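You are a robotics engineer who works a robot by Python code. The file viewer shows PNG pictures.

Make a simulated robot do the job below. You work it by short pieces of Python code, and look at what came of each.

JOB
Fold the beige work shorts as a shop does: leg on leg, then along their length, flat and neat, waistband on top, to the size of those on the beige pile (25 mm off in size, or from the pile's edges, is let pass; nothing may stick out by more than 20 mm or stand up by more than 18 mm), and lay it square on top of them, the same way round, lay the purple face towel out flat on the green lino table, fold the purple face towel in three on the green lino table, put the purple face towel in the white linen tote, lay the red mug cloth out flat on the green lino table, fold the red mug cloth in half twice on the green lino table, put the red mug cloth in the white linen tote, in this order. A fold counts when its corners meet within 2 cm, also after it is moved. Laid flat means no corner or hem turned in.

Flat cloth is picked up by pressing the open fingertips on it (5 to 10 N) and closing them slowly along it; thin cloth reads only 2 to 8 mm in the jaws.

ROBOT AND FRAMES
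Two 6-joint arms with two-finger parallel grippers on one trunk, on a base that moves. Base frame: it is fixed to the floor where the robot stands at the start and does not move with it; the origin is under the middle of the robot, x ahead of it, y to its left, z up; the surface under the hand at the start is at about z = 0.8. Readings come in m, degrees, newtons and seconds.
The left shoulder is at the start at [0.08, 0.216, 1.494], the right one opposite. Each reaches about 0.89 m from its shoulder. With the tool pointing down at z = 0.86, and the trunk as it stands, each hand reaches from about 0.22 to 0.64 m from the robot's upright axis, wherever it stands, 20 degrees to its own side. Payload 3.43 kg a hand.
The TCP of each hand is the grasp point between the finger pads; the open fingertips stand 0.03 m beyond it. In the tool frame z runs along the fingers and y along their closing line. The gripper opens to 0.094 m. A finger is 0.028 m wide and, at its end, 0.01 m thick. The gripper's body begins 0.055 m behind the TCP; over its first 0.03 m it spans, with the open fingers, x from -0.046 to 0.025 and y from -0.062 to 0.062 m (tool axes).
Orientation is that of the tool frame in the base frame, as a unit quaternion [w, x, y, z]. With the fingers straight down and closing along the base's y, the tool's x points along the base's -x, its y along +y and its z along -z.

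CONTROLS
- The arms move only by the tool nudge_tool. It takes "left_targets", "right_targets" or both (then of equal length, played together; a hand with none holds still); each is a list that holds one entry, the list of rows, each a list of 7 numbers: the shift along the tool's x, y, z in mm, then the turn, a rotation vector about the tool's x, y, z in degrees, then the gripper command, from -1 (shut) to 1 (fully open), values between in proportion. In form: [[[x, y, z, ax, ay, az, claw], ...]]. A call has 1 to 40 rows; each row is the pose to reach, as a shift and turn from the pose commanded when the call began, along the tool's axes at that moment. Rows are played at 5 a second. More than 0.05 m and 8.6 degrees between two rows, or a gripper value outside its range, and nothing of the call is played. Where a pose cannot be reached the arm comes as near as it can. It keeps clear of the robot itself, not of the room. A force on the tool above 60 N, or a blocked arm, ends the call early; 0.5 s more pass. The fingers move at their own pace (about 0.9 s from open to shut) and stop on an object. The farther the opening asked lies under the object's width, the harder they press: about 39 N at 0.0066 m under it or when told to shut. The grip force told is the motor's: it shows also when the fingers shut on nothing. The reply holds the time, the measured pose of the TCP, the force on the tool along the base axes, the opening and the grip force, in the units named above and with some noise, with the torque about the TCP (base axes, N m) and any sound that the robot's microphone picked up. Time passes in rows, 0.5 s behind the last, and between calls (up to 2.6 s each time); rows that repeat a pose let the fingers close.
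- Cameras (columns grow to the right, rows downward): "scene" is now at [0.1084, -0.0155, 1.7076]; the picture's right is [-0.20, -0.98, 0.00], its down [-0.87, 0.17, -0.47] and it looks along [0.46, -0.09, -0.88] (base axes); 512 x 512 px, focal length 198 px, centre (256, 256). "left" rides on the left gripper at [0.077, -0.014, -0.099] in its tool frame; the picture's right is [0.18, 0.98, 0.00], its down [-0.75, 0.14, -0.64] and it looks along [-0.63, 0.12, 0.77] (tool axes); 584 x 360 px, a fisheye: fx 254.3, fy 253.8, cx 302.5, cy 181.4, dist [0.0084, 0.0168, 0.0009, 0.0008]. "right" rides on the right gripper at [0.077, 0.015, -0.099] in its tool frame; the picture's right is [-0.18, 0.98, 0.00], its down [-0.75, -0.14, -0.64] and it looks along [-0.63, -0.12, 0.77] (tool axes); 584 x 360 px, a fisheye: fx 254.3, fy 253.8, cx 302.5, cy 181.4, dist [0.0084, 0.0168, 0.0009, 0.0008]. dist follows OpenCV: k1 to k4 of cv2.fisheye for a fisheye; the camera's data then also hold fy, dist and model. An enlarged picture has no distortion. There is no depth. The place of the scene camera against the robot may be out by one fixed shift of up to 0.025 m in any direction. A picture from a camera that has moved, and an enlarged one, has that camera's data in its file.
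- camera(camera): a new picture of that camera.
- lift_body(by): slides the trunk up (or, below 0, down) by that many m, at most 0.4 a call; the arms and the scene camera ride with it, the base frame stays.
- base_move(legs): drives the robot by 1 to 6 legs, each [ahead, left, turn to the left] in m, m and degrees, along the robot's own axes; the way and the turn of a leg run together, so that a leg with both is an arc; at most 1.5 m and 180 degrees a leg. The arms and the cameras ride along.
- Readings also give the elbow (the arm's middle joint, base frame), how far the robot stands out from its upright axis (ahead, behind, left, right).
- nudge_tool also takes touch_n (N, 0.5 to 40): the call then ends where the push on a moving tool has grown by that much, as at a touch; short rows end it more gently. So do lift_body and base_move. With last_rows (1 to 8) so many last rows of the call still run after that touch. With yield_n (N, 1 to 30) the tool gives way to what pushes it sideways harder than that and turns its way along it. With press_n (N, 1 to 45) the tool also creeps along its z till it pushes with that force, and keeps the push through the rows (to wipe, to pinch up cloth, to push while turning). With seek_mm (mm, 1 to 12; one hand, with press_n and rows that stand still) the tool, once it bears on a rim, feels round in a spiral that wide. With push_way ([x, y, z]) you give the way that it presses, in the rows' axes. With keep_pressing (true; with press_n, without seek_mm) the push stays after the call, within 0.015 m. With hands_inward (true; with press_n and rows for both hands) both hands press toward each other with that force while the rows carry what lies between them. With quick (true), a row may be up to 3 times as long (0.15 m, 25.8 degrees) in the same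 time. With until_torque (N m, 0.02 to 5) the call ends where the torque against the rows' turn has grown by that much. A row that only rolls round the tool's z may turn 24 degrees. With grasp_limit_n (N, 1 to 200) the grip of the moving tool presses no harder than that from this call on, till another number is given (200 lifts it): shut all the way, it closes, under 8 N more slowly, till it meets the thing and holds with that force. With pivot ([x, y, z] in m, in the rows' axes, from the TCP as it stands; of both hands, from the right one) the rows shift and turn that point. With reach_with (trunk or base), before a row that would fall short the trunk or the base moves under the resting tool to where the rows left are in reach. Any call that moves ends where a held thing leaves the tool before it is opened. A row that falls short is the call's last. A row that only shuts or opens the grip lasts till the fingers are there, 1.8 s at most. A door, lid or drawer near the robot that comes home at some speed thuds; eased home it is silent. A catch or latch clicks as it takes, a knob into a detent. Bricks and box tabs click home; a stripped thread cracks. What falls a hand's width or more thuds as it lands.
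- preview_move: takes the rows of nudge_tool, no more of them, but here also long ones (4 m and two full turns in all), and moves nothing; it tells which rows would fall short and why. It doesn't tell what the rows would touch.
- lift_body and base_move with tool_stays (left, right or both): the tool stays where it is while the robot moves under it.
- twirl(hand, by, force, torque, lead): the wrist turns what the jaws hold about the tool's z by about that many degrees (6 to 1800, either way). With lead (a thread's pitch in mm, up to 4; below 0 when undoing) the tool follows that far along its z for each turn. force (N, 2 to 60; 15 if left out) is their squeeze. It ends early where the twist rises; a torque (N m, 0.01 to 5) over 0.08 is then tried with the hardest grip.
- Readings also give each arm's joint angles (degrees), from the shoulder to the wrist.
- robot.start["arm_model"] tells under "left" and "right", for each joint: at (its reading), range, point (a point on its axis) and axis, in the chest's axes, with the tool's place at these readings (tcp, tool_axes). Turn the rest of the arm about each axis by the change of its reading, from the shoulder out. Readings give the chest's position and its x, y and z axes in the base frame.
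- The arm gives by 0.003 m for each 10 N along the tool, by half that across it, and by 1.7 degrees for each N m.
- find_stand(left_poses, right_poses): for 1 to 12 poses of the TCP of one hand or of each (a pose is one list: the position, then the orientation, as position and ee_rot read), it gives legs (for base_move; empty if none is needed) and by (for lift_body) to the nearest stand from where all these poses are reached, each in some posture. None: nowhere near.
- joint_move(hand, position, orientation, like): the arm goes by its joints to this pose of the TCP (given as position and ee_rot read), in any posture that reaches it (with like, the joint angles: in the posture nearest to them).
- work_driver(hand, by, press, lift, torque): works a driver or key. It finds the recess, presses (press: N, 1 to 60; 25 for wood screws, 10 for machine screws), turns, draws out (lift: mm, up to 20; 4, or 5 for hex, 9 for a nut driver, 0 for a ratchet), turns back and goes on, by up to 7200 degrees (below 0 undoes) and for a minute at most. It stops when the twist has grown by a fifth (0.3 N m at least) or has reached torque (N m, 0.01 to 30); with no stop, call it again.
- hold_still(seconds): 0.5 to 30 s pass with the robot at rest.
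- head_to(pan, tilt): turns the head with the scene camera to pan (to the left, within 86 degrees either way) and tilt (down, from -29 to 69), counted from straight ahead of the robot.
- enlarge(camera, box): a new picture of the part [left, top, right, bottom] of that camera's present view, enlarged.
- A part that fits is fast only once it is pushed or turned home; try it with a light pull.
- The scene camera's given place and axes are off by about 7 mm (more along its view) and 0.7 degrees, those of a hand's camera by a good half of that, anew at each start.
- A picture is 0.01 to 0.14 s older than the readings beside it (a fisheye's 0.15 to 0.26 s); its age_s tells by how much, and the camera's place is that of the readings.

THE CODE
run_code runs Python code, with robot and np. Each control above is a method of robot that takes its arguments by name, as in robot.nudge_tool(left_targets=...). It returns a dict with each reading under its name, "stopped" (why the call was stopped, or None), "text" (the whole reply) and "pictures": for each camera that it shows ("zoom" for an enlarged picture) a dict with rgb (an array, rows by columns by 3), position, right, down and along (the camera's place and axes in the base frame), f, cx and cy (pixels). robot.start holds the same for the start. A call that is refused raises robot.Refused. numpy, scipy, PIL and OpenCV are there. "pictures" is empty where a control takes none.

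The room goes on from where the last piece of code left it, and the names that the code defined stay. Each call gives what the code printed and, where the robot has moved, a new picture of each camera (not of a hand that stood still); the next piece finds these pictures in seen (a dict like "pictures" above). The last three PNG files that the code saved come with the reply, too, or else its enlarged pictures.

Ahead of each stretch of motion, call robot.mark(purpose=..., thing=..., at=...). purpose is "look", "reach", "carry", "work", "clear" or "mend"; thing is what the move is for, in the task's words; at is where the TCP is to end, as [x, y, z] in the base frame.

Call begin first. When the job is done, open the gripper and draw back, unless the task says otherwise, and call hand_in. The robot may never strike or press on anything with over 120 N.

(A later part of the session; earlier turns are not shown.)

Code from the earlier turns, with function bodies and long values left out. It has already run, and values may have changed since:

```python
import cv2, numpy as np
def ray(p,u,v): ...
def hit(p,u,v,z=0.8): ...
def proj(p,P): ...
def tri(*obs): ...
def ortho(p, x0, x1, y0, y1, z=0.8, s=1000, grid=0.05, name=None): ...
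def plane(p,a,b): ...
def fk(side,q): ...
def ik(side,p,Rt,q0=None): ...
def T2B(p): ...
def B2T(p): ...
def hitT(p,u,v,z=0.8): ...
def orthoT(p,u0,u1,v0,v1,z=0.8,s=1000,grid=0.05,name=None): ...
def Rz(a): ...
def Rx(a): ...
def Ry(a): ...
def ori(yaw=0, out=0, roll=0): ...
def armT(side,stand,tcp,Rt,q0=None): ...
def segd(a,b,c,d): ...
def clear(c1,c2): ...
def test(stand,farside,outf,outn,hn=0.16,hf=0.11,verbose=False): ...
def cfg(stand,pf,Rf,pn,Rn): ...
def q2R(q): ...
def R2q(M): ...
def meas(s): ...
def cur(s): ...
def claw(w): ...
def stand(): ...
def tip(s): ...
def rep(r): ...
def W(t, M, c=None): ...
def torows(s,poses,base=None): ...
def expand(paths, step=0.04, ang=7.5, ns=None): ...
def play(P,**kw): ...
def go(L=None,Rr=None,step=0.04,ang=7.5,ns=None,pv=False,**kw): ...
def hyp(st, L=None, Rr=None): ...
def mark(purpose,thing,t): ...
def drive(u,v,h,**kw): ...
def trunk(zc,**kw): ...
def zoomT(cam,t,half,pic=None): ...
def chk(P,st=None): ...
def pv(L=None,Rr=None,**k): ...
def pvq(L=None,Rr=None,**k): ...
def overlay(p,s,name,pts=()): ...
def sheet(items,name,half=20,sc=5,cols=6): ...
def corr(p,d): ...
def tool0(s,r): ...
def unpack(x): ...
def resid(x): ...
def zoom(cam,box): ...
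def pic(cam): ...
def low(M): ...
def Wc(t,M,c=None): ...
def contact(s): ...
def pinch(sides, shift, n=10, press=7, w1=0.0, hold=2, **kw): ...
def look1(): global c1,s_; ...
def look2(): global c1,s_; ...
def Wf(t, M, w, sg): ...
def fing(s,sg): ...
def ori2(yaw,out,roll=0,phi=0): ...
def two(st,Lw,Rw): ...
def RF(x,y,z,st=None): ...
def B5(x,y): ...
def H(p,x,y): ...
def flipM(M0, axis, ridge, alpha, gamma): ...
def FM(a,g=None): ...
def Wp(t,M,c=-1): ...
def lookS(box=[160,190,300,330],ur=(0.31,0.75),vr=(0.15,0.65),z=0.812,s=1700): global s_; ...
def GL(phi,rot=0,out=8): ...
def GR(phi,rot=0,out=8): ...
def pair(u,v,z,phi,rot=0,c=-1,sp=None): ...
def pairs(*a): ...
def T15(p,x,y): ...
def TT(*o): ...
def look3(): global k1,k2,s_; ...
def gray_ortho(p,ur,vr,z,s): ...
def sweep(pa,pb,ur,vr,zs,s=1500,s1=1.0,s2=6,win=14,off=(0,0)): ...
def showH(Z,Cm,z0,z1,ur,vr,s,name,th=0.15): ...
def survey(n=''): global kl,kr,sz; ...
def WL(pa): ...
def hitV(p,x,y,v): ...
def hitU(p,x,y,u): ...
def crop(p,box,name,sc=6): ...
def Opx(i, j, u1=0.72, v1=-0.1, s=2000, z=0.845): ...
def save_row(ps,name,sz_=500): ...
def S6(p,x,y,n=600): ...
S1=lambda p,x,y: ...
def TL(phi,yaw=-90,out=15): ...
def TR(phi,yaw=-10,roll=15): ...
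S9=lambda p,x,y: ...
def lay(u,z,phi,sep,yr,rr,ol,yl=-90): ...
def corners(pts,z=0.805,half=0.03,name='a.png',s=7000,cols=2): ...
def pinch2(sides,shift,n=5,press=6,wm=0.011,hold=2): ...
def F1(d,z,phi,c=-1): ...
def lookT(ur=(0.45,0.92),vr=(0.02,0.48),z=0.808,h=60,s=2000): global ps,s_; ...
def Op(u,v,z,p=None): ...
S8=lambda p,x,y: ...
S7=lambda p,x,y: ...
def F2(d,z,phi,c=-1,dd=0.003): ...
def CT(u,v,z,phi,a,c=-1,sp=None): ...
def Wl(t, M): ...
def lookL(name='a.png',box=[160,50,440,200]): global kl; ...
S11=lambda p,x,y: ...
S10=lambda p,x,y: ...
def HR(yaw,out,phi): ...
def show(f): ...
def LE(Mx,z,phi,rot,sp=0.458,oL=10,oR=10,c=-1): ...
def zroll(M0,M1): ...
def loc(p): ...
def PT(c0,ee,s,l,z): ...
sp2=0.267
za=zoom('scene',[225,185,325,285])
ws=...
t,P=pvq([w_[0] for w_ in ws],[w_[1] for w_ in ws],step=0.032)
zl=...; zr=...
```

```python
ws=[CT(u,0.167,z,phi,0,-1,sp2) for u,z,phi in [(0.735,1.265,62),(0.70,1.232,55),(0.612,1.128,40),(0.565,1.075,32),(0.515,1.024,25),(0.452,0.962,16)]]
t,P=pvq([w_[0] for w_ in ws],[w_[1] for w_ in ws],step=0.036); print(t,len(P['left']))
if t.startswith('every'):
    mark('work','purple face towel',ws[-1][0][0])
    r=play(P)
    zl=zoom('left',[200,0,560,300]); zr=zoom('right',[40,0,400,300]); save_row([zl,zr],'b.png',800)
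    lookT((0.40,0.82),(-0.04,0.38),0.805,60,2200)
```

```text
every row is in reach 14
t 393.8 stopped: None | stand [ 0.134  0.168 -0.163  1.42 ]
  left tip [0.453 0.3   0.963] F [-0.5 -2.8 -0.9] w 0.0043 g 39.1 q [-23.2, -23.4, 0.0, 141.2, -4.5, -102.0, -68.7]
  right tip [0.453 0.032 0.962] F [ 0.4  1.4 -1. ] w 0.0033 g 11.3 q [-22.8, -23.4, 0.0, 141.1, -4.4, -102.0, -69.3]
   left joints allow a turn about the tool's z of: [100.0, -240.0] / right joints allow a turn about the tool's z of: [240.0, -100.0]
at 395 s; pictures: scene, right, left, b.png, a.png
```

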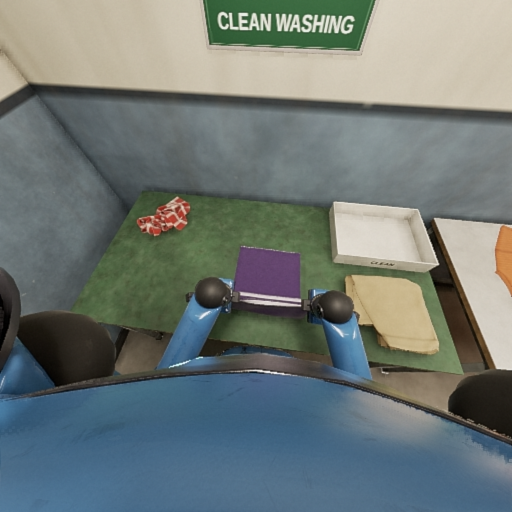

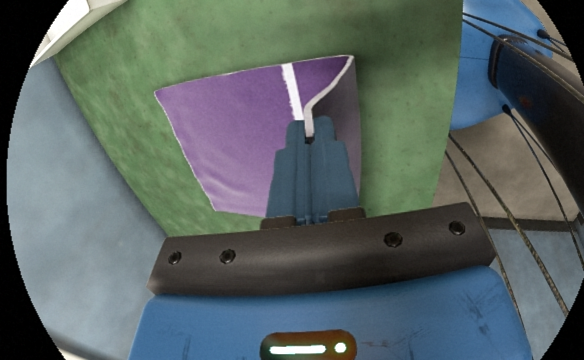

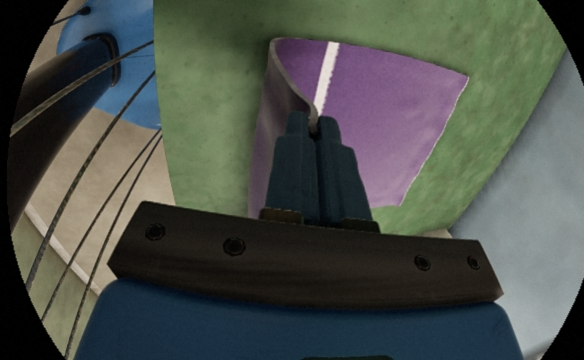

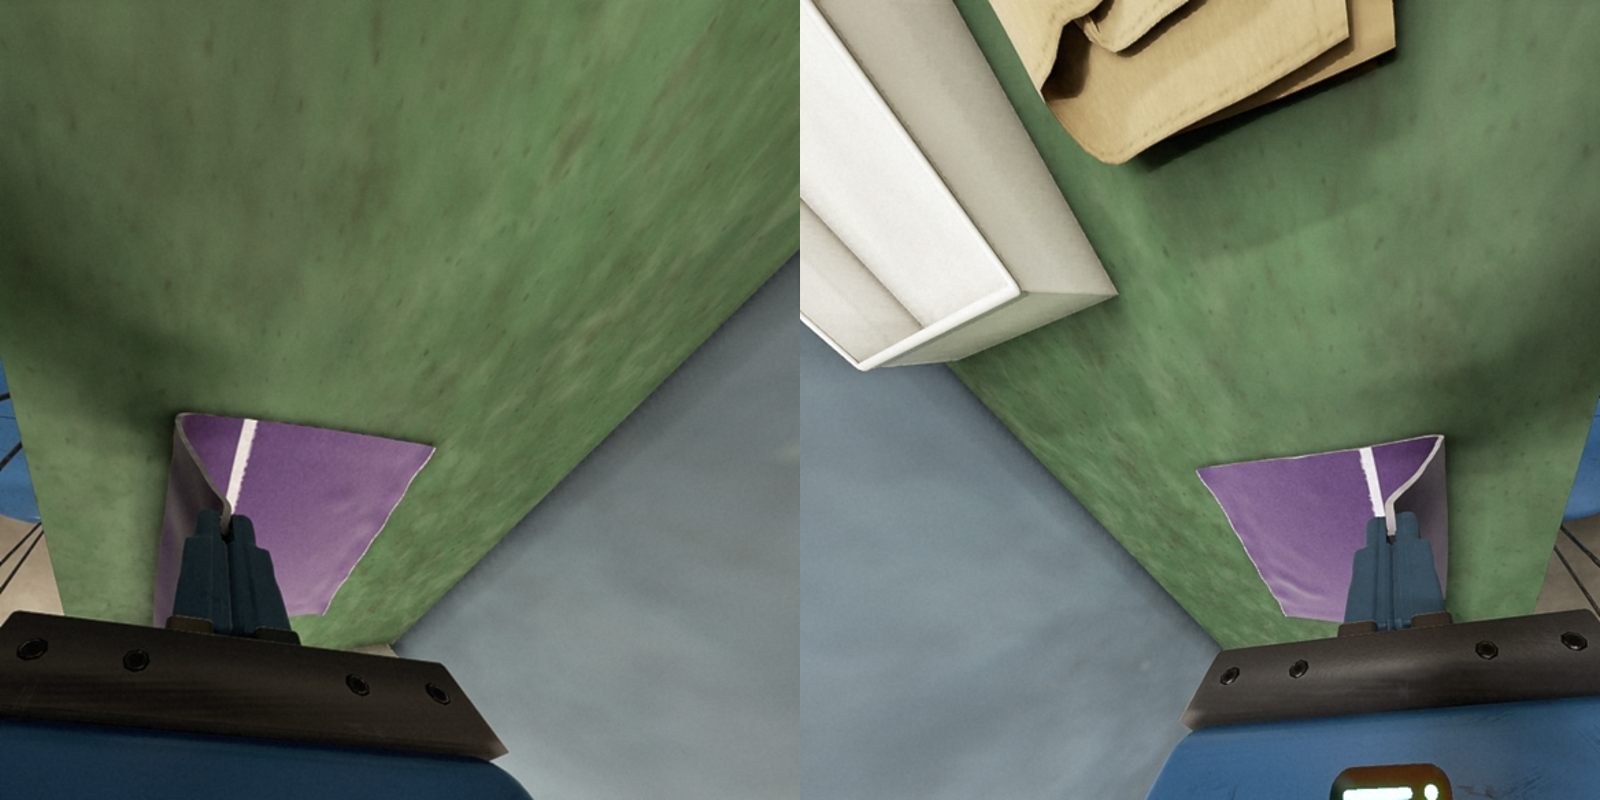

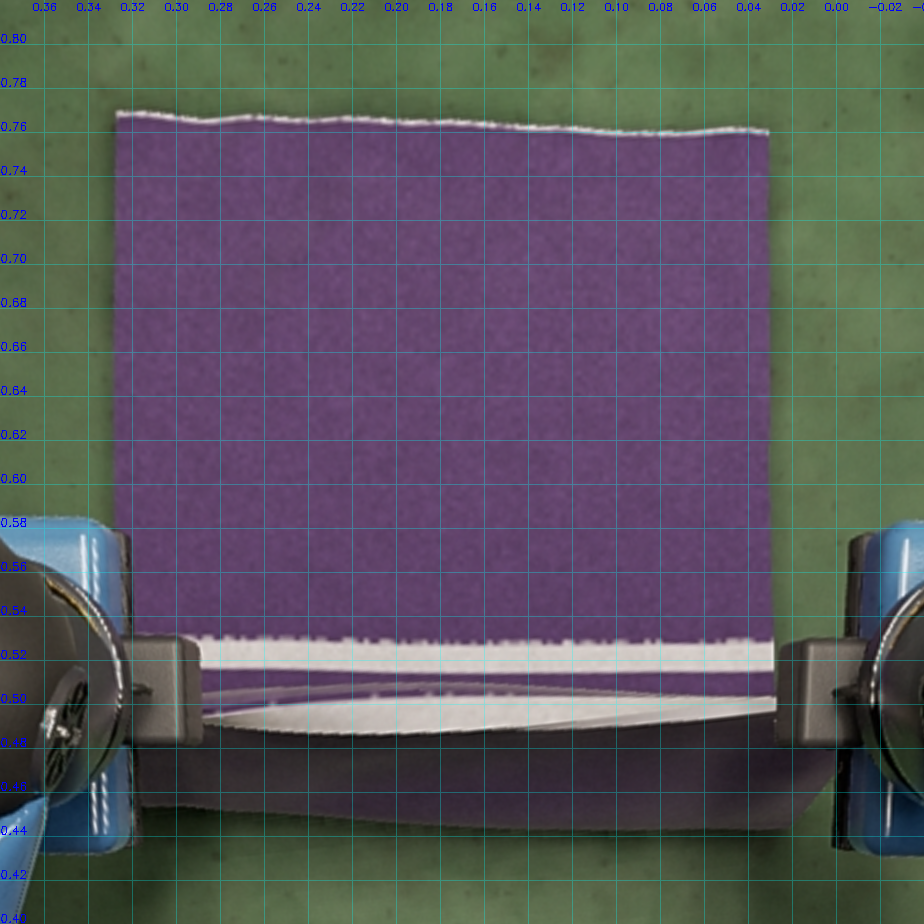

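```python
print('far',hitT(*S6(zl,436,448,800),0.805),hitT(*S6(zr,396,468,800),0.805),'stripe',hitT(*S6(zl,251,421,800),0.805),hitT(*S6(zr,566,449,800),0.805))
ws=[CT(u,v,z,phi,a,-1,sp2) for u,v,z,phi,a in [(0.478,0.171,0.925,7,0),(0.52,0.176,0.872,-3,-0.5),(0.547,0.1785,0.832,-9,-1),(0.552,0.1785,0.82,-10,-1)]]
t,P=pvq([w_[0] for w_ in ws],[w_[1] for w_ in ws],step=0.025,ns=[2,3,2,1]); print(t,len(P['left']))
if t.startswith('every'):
    mark('work','purple face towel',ws[-1][0][0])
    r=play(P)
    zl=zoom('left',[120,0,480,260]); zr=zoom('right',[130,0,490,260]); save_row([zl,zr],'b.png',900)
    lookT((0.40,0.82),(-0.04,0.38),0.805,60,2200)
```

```text
far [0.771 0.327 0.805] [0.766 0.035 0.805] stripe [0.525 0.326 0.805] [0.523 0.033 0.805]
every row is in reach 9
t 396.8 stopped: None | stand [ 0.134  0.168 -0.163  1.42 ]
  left tip [0.554 0.311 0.821] F [-0.1 -2.3 -0.1] w 0.0043 g 39.3 q [-9.4, 4.6, 0.0, 90.2, 3.6, -104.2, -80.8]
  right tip [0.551 0.044 0.821] F [0.6 1.7 1.2] w 0.0033 g 10.6 q [-12.7, 5.0, 0.0, 89.7, 4.3, -104.1, -75.5]
   left joints allow a turn about the tool's z of: [90.0, -250.0] / right joints allow a turn about the tool's z of: [240.0, -90.0]
at 397 s; pictures: scene, right, left, b.png, a.png
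```

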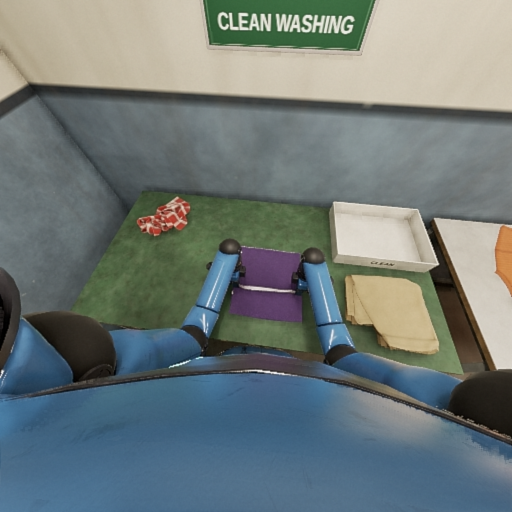

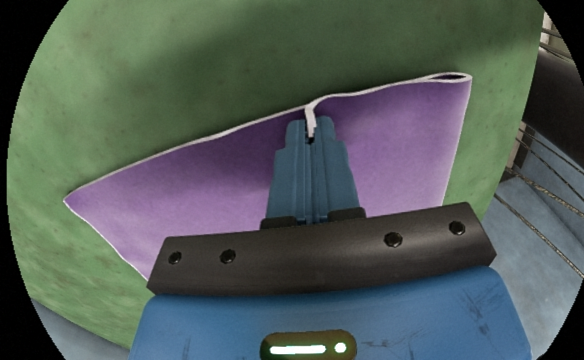

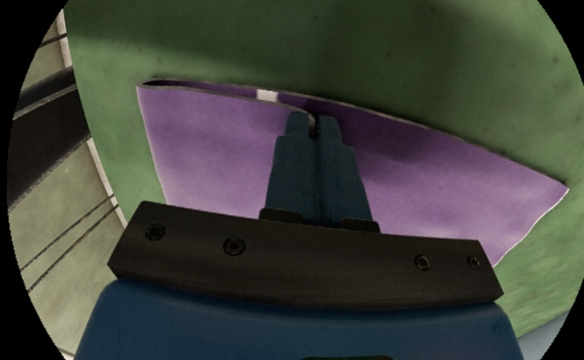

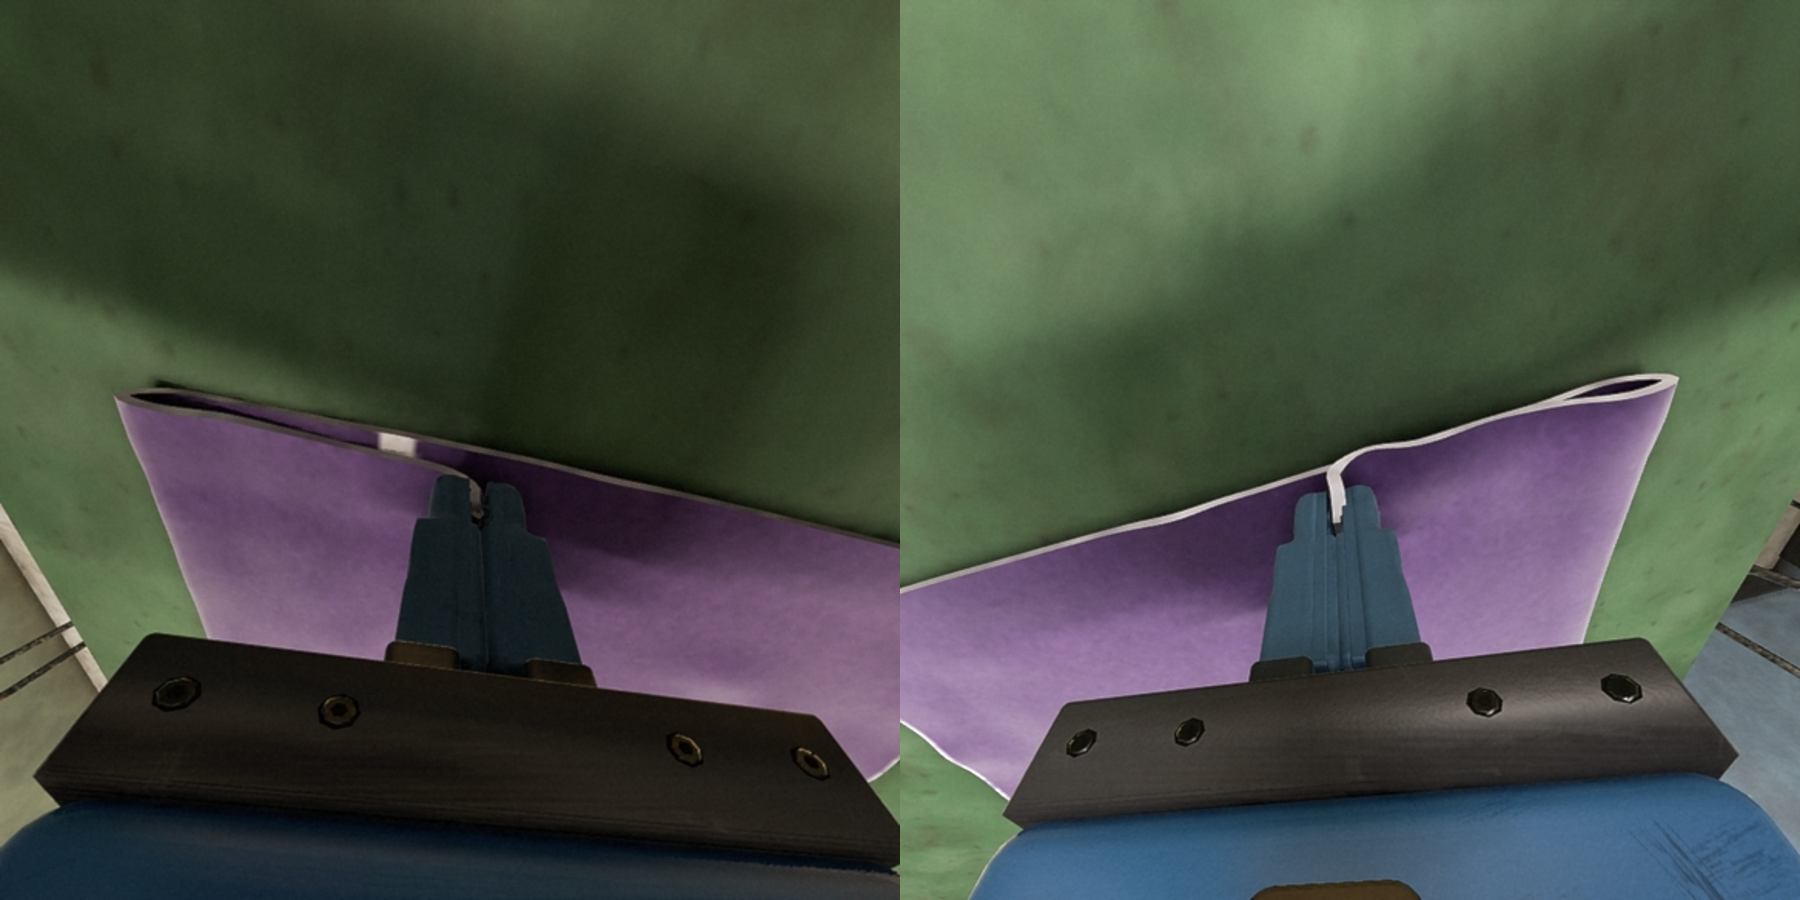

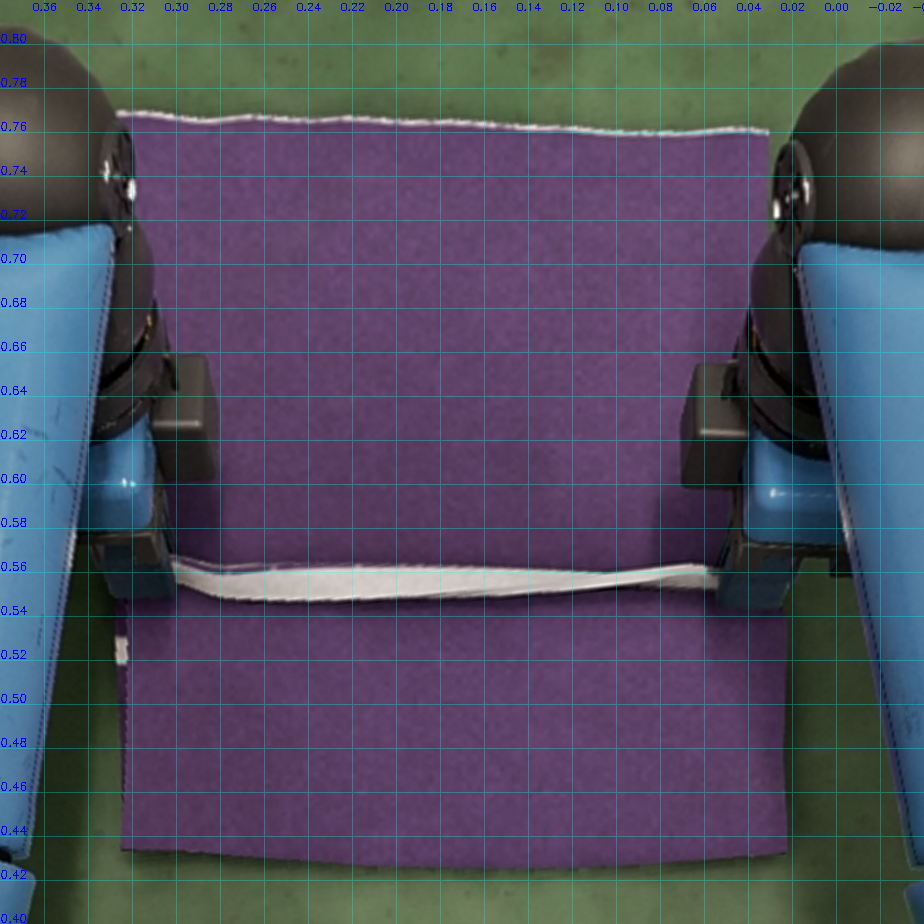

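```python
za=zoom('scene',[230,262,310,322]); save_row([za],'a.png',1200)
zl=zoom('left',[260,80,360,170]); zr=zoom('right',[260,80,360,170]); save_row([zl,zr],'b.png',800)
```

```text
at 397 s; pictures: a.png, b.png
```

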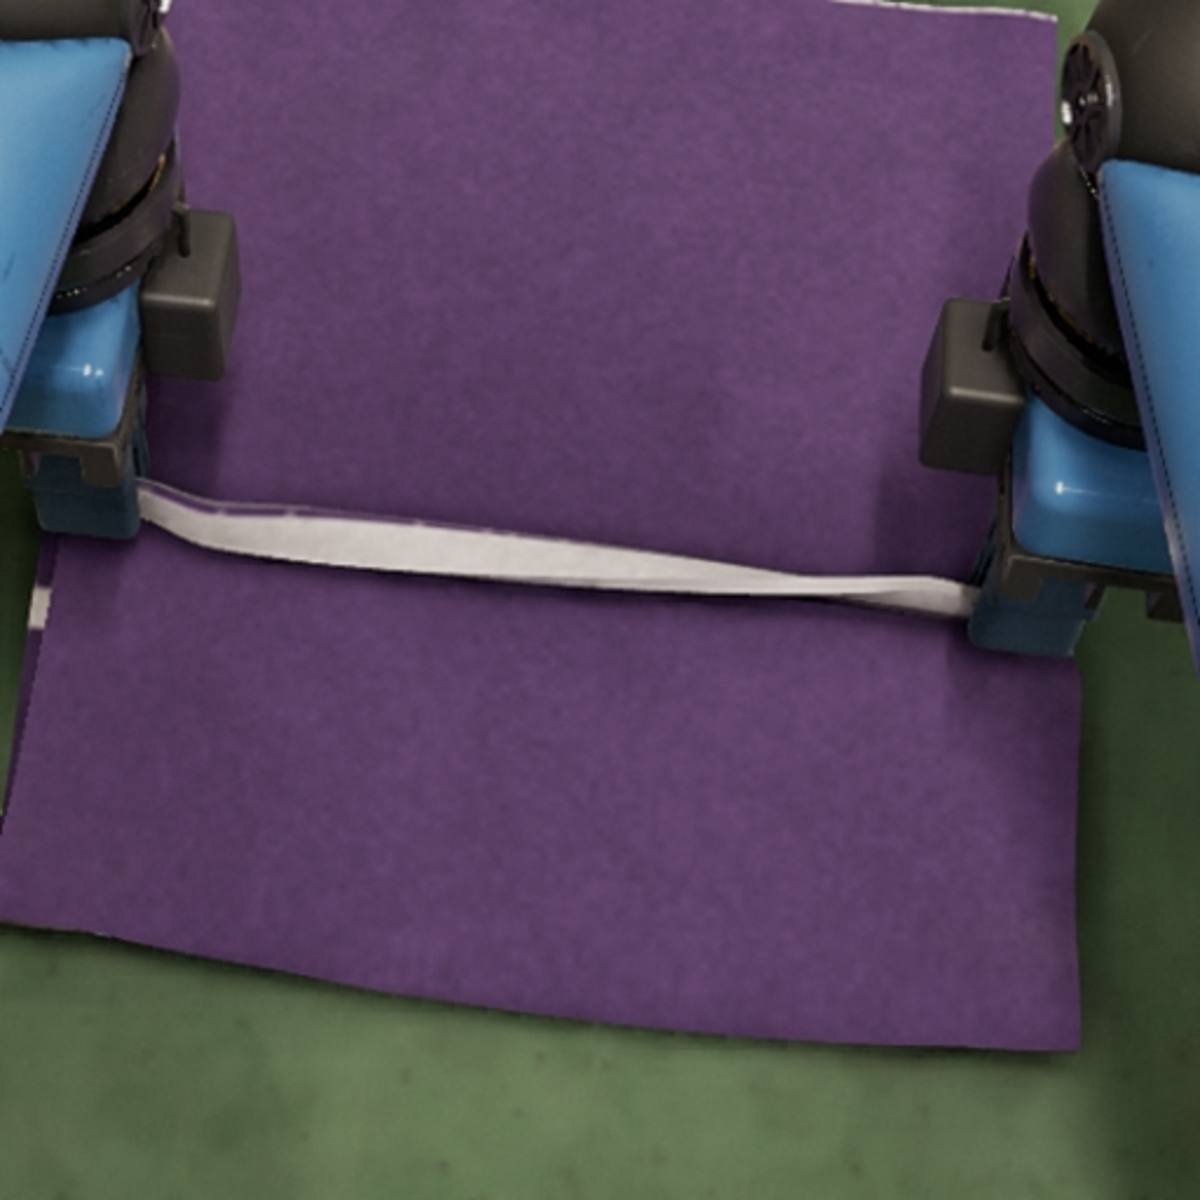

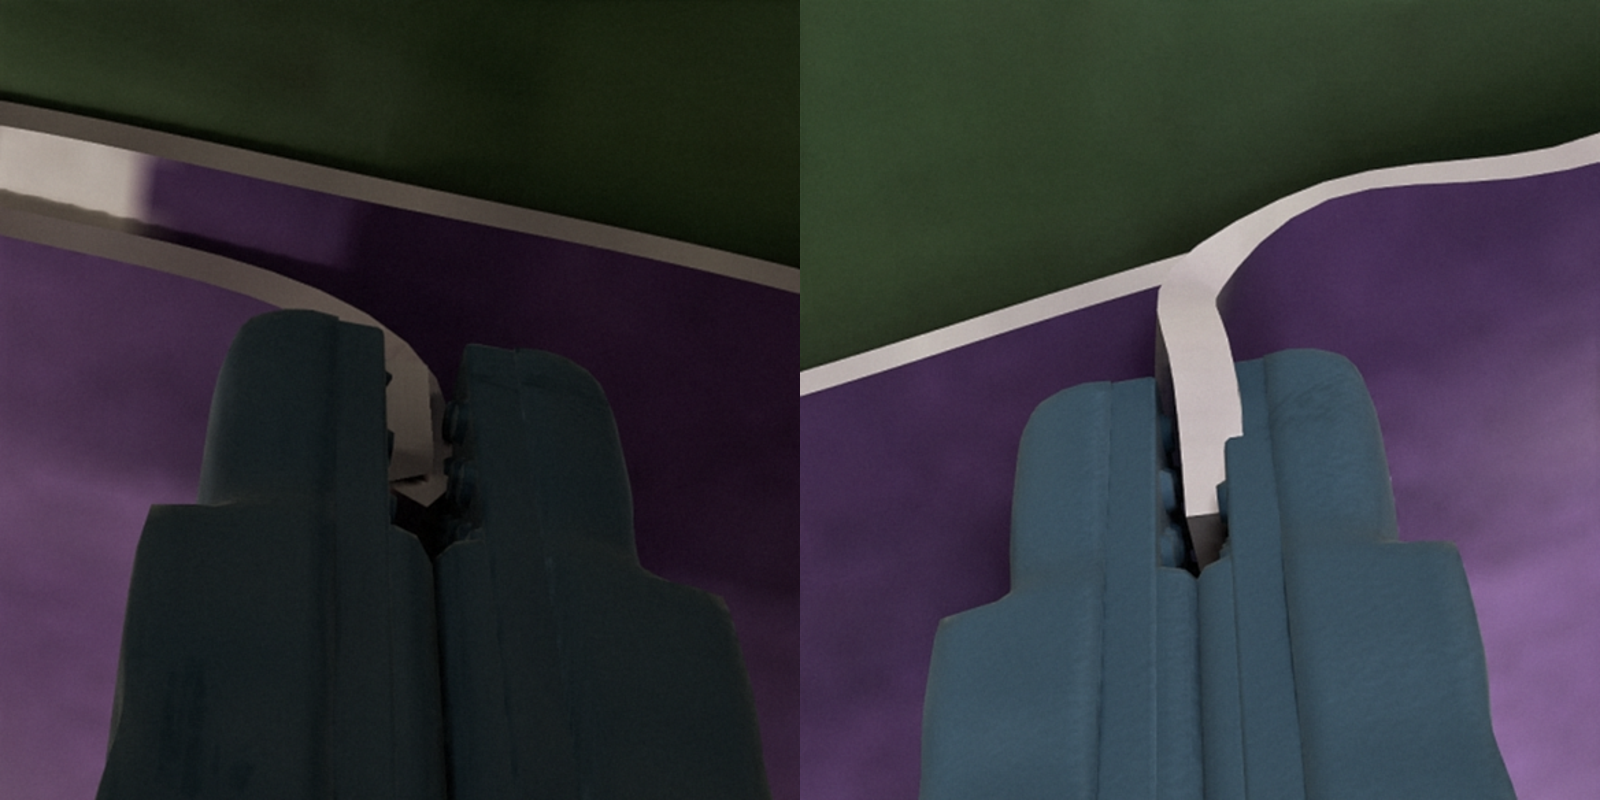

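```python
zl2=zoom('left',[125,40,345,170]); zr2=zoom('right',[270,40,490,170]); save_row([zl2,zr2],'a.png',1000)
print('L hem',hitV(*S6(zl,410,480,800),0.3245),'tipL',hitV(*S6(zl,385,325,800),0.325),'R hem',hitV(*S6(zr,405,516,800),0.028),'tipR',hitV(*S6(zr,355,378,800),0.030))
```

```text
L hem [0.556 0.325 0.836] tipL [0.551 0.325 0.817] R hem [0.552 0.028 0.845] tipR [0.552 0.03  0.822]
at 397 s; pictures: a.png
```

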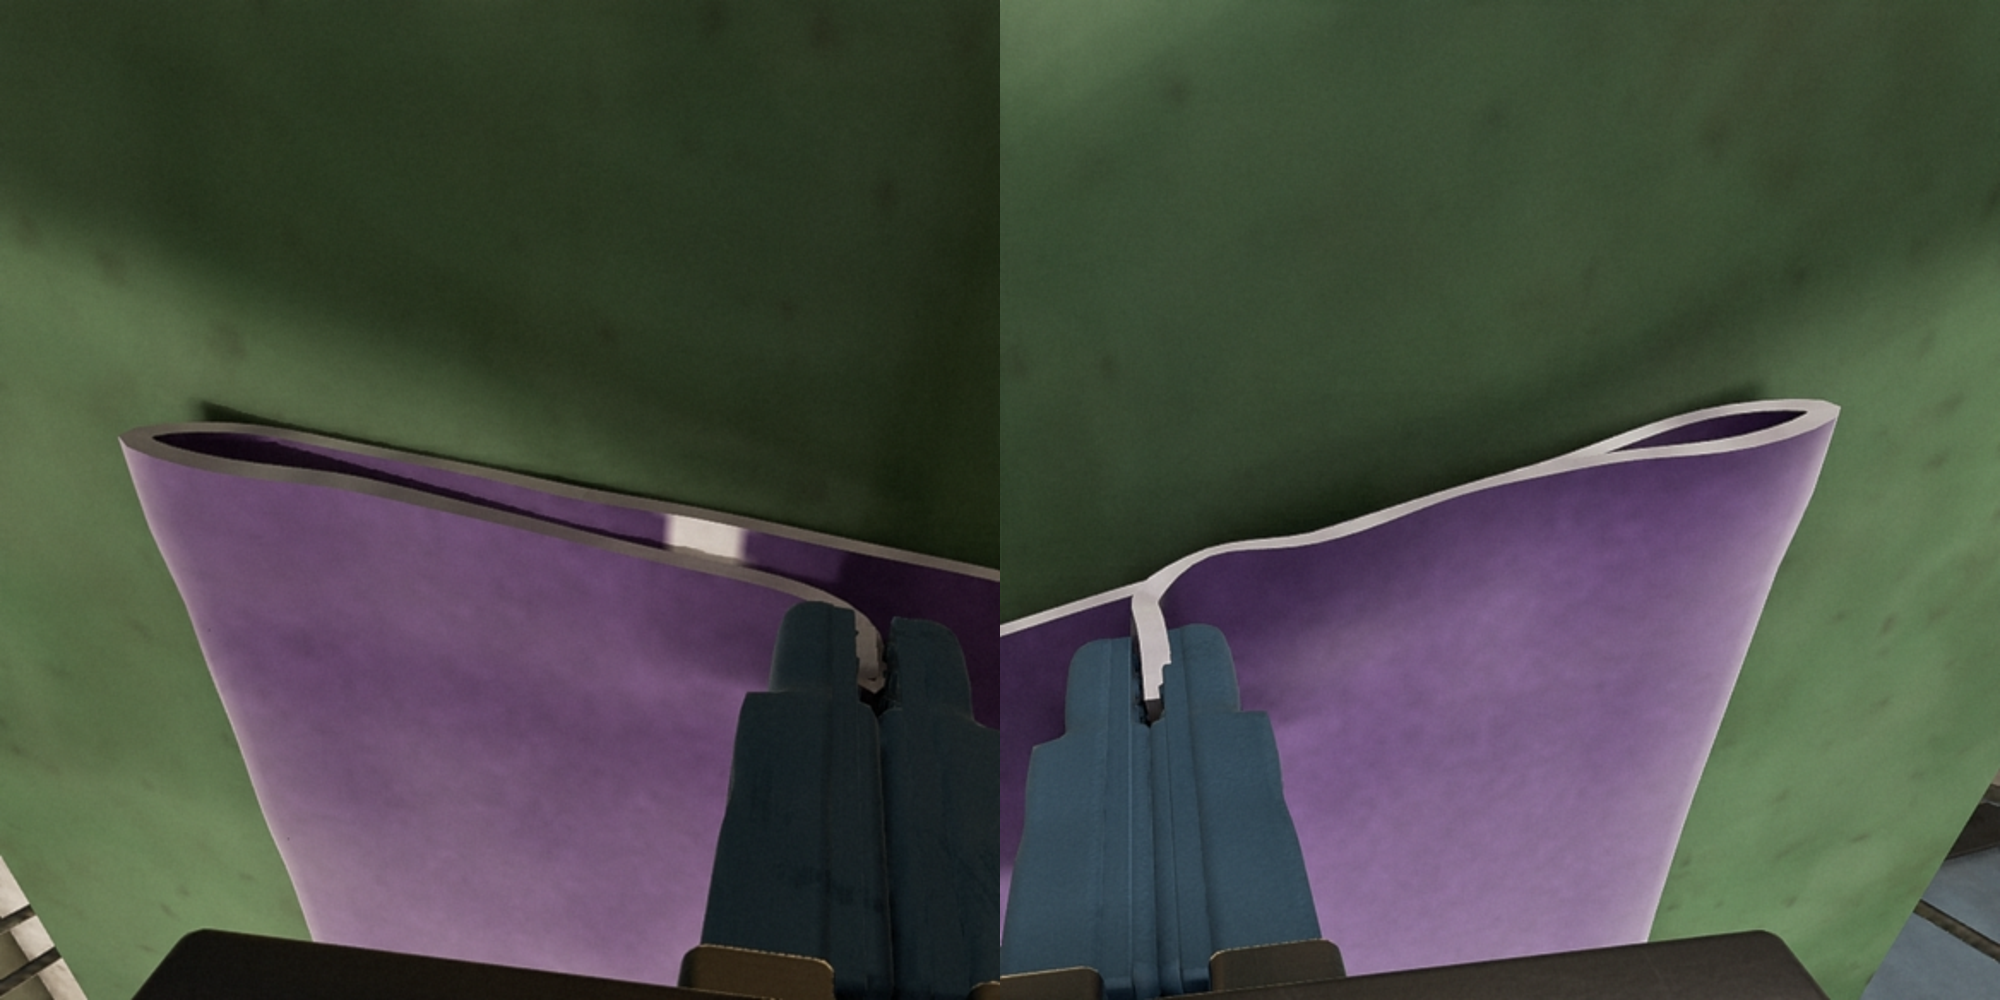

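```python
def PR(uL,uR,vL,vR,z,phi,c,out=3,a=0):
    zL,zR=(z if np.ndim(z) else (z,z))
    return W(np.array([uL,vL,zL]),GL(phi,a,out),c),W(np.array([uR,vR,zR]),GR(phi,a,out),c)
w=claw(0.03)
ws=[PR(0.557,0.551,0.3175,0.0465,0.820,-17,-1),PR(0.570,0.564,0.3165,0.0475,0.817,-8,w),PR(0.570,0.564,0.3165,0.0475,0.817,-8,w),PR(0.596,0.592,0.3165,0.0475,0.816,-6,w)]
t,P=pvq([w_[0] for w_ in ws],[w_[1] for w_ in ws],step=0.025,ns=[2,2,1,3]); print(t,len(P['left']))
if t.startswith('every'):
    mark('work','purple face towel',ws[-1][0][0])
    r=play(P)
    zl=zoom('left',[120,20,420,200]); zr=zoom('right',[190,20,490,200]); save_row([zl,zr],'b.png',1000)
    lookT((0.40,0.82),(-0.04,0.38),0.810,60,2200)
```

```text
every row is in reach 8
t 398.9 stopped: None | stand [ 0.135  0.168 -0.163  1.42 ]
  left tip [0.597 0.316 0.816] F [-1.  -2.  -0.3] w 0.0304 g 0.0 q [-7.4, 8.7, 0.0, 84.7, 4.0, -99.1, -81.9]
  right tip [0.593 0.046 0.816] F [ 0.9  0.1 -0.7] w 0.0304 g 0.1 q [-11.6, 9.1, 0.0, 84.2, 4.3, -98.6, -78.1]
   left joints allow a turn about the tool's z of: [90.0, -250.0] / right joints allow a turn about the tool's z of: [250.0, -90.0]
at 399 s; pictures: scene, right, left, b.png, a.png
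```

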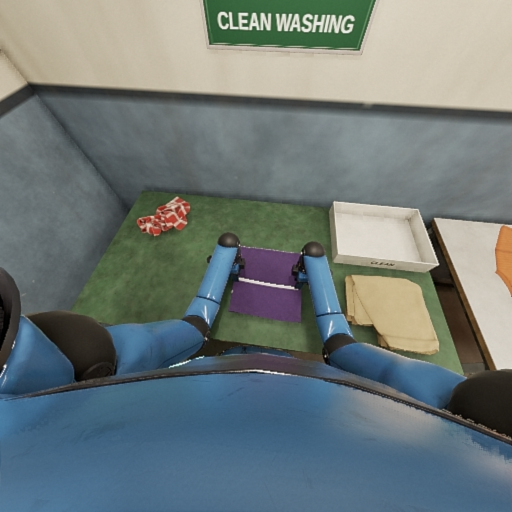

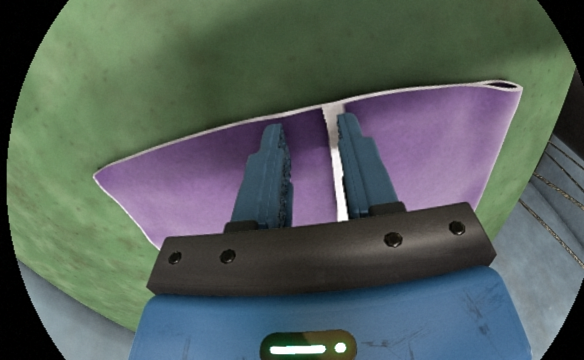

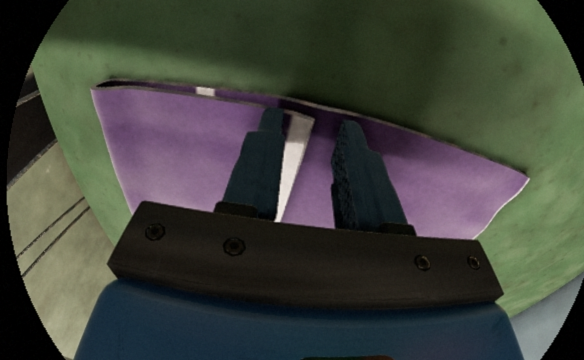

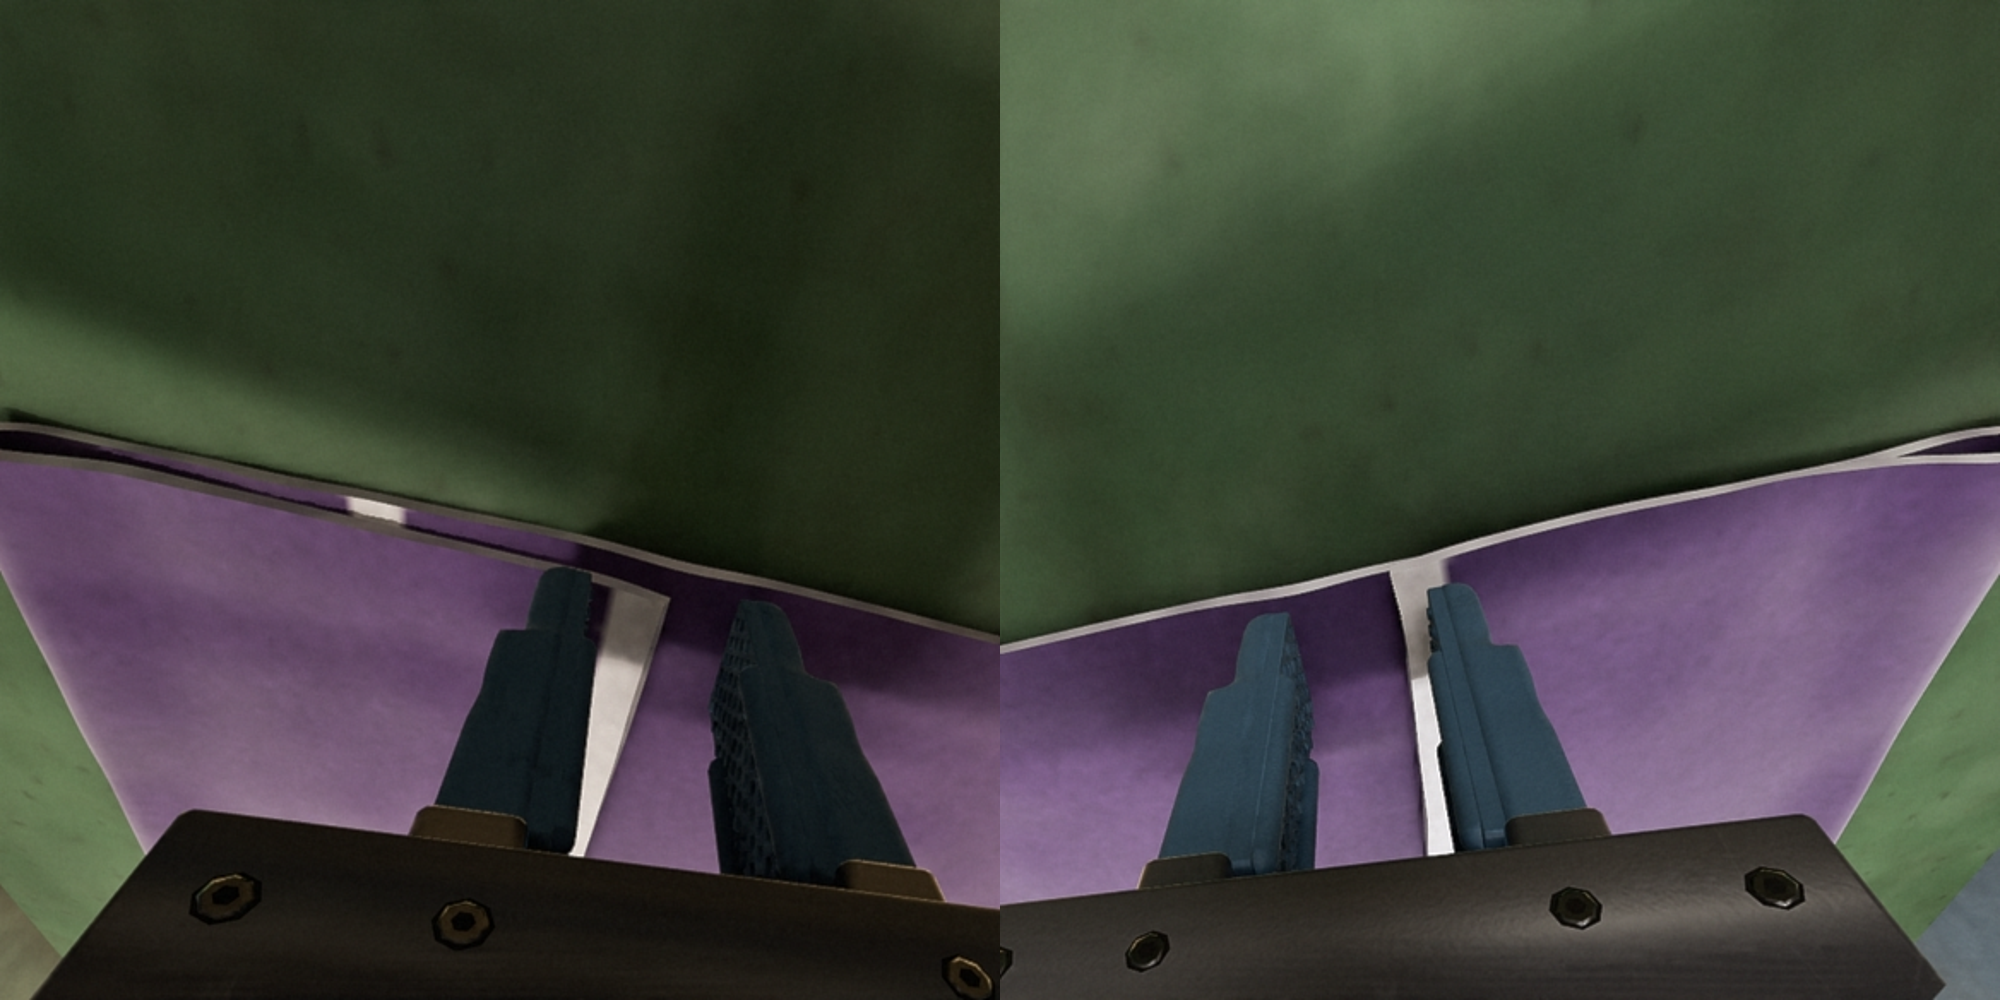

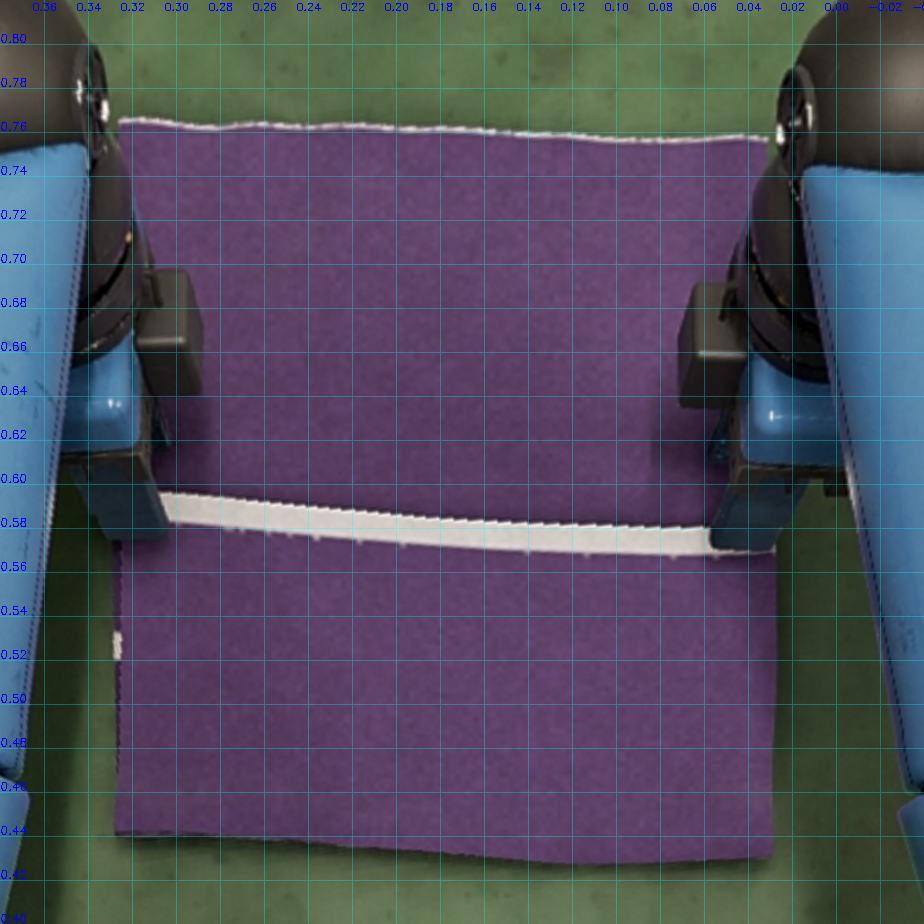

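```python
zl=zoom('left',[230,70,370,180]); zr=zoom('right',[250,70,390,180]); fl_=zoom('left',[480,140,560,220]); fr_=zoom('right',[60,135,140,215]); nl=zoom('left',[70,50,150,130]); nr=zoom('right',[460,50,540,130])
save_row([zl,zr],'a.png',900); save_row([nl,fl_,fr_,nr],'b.png',500)
```

```text
at 399 s; pictures: a.png, b.png
```

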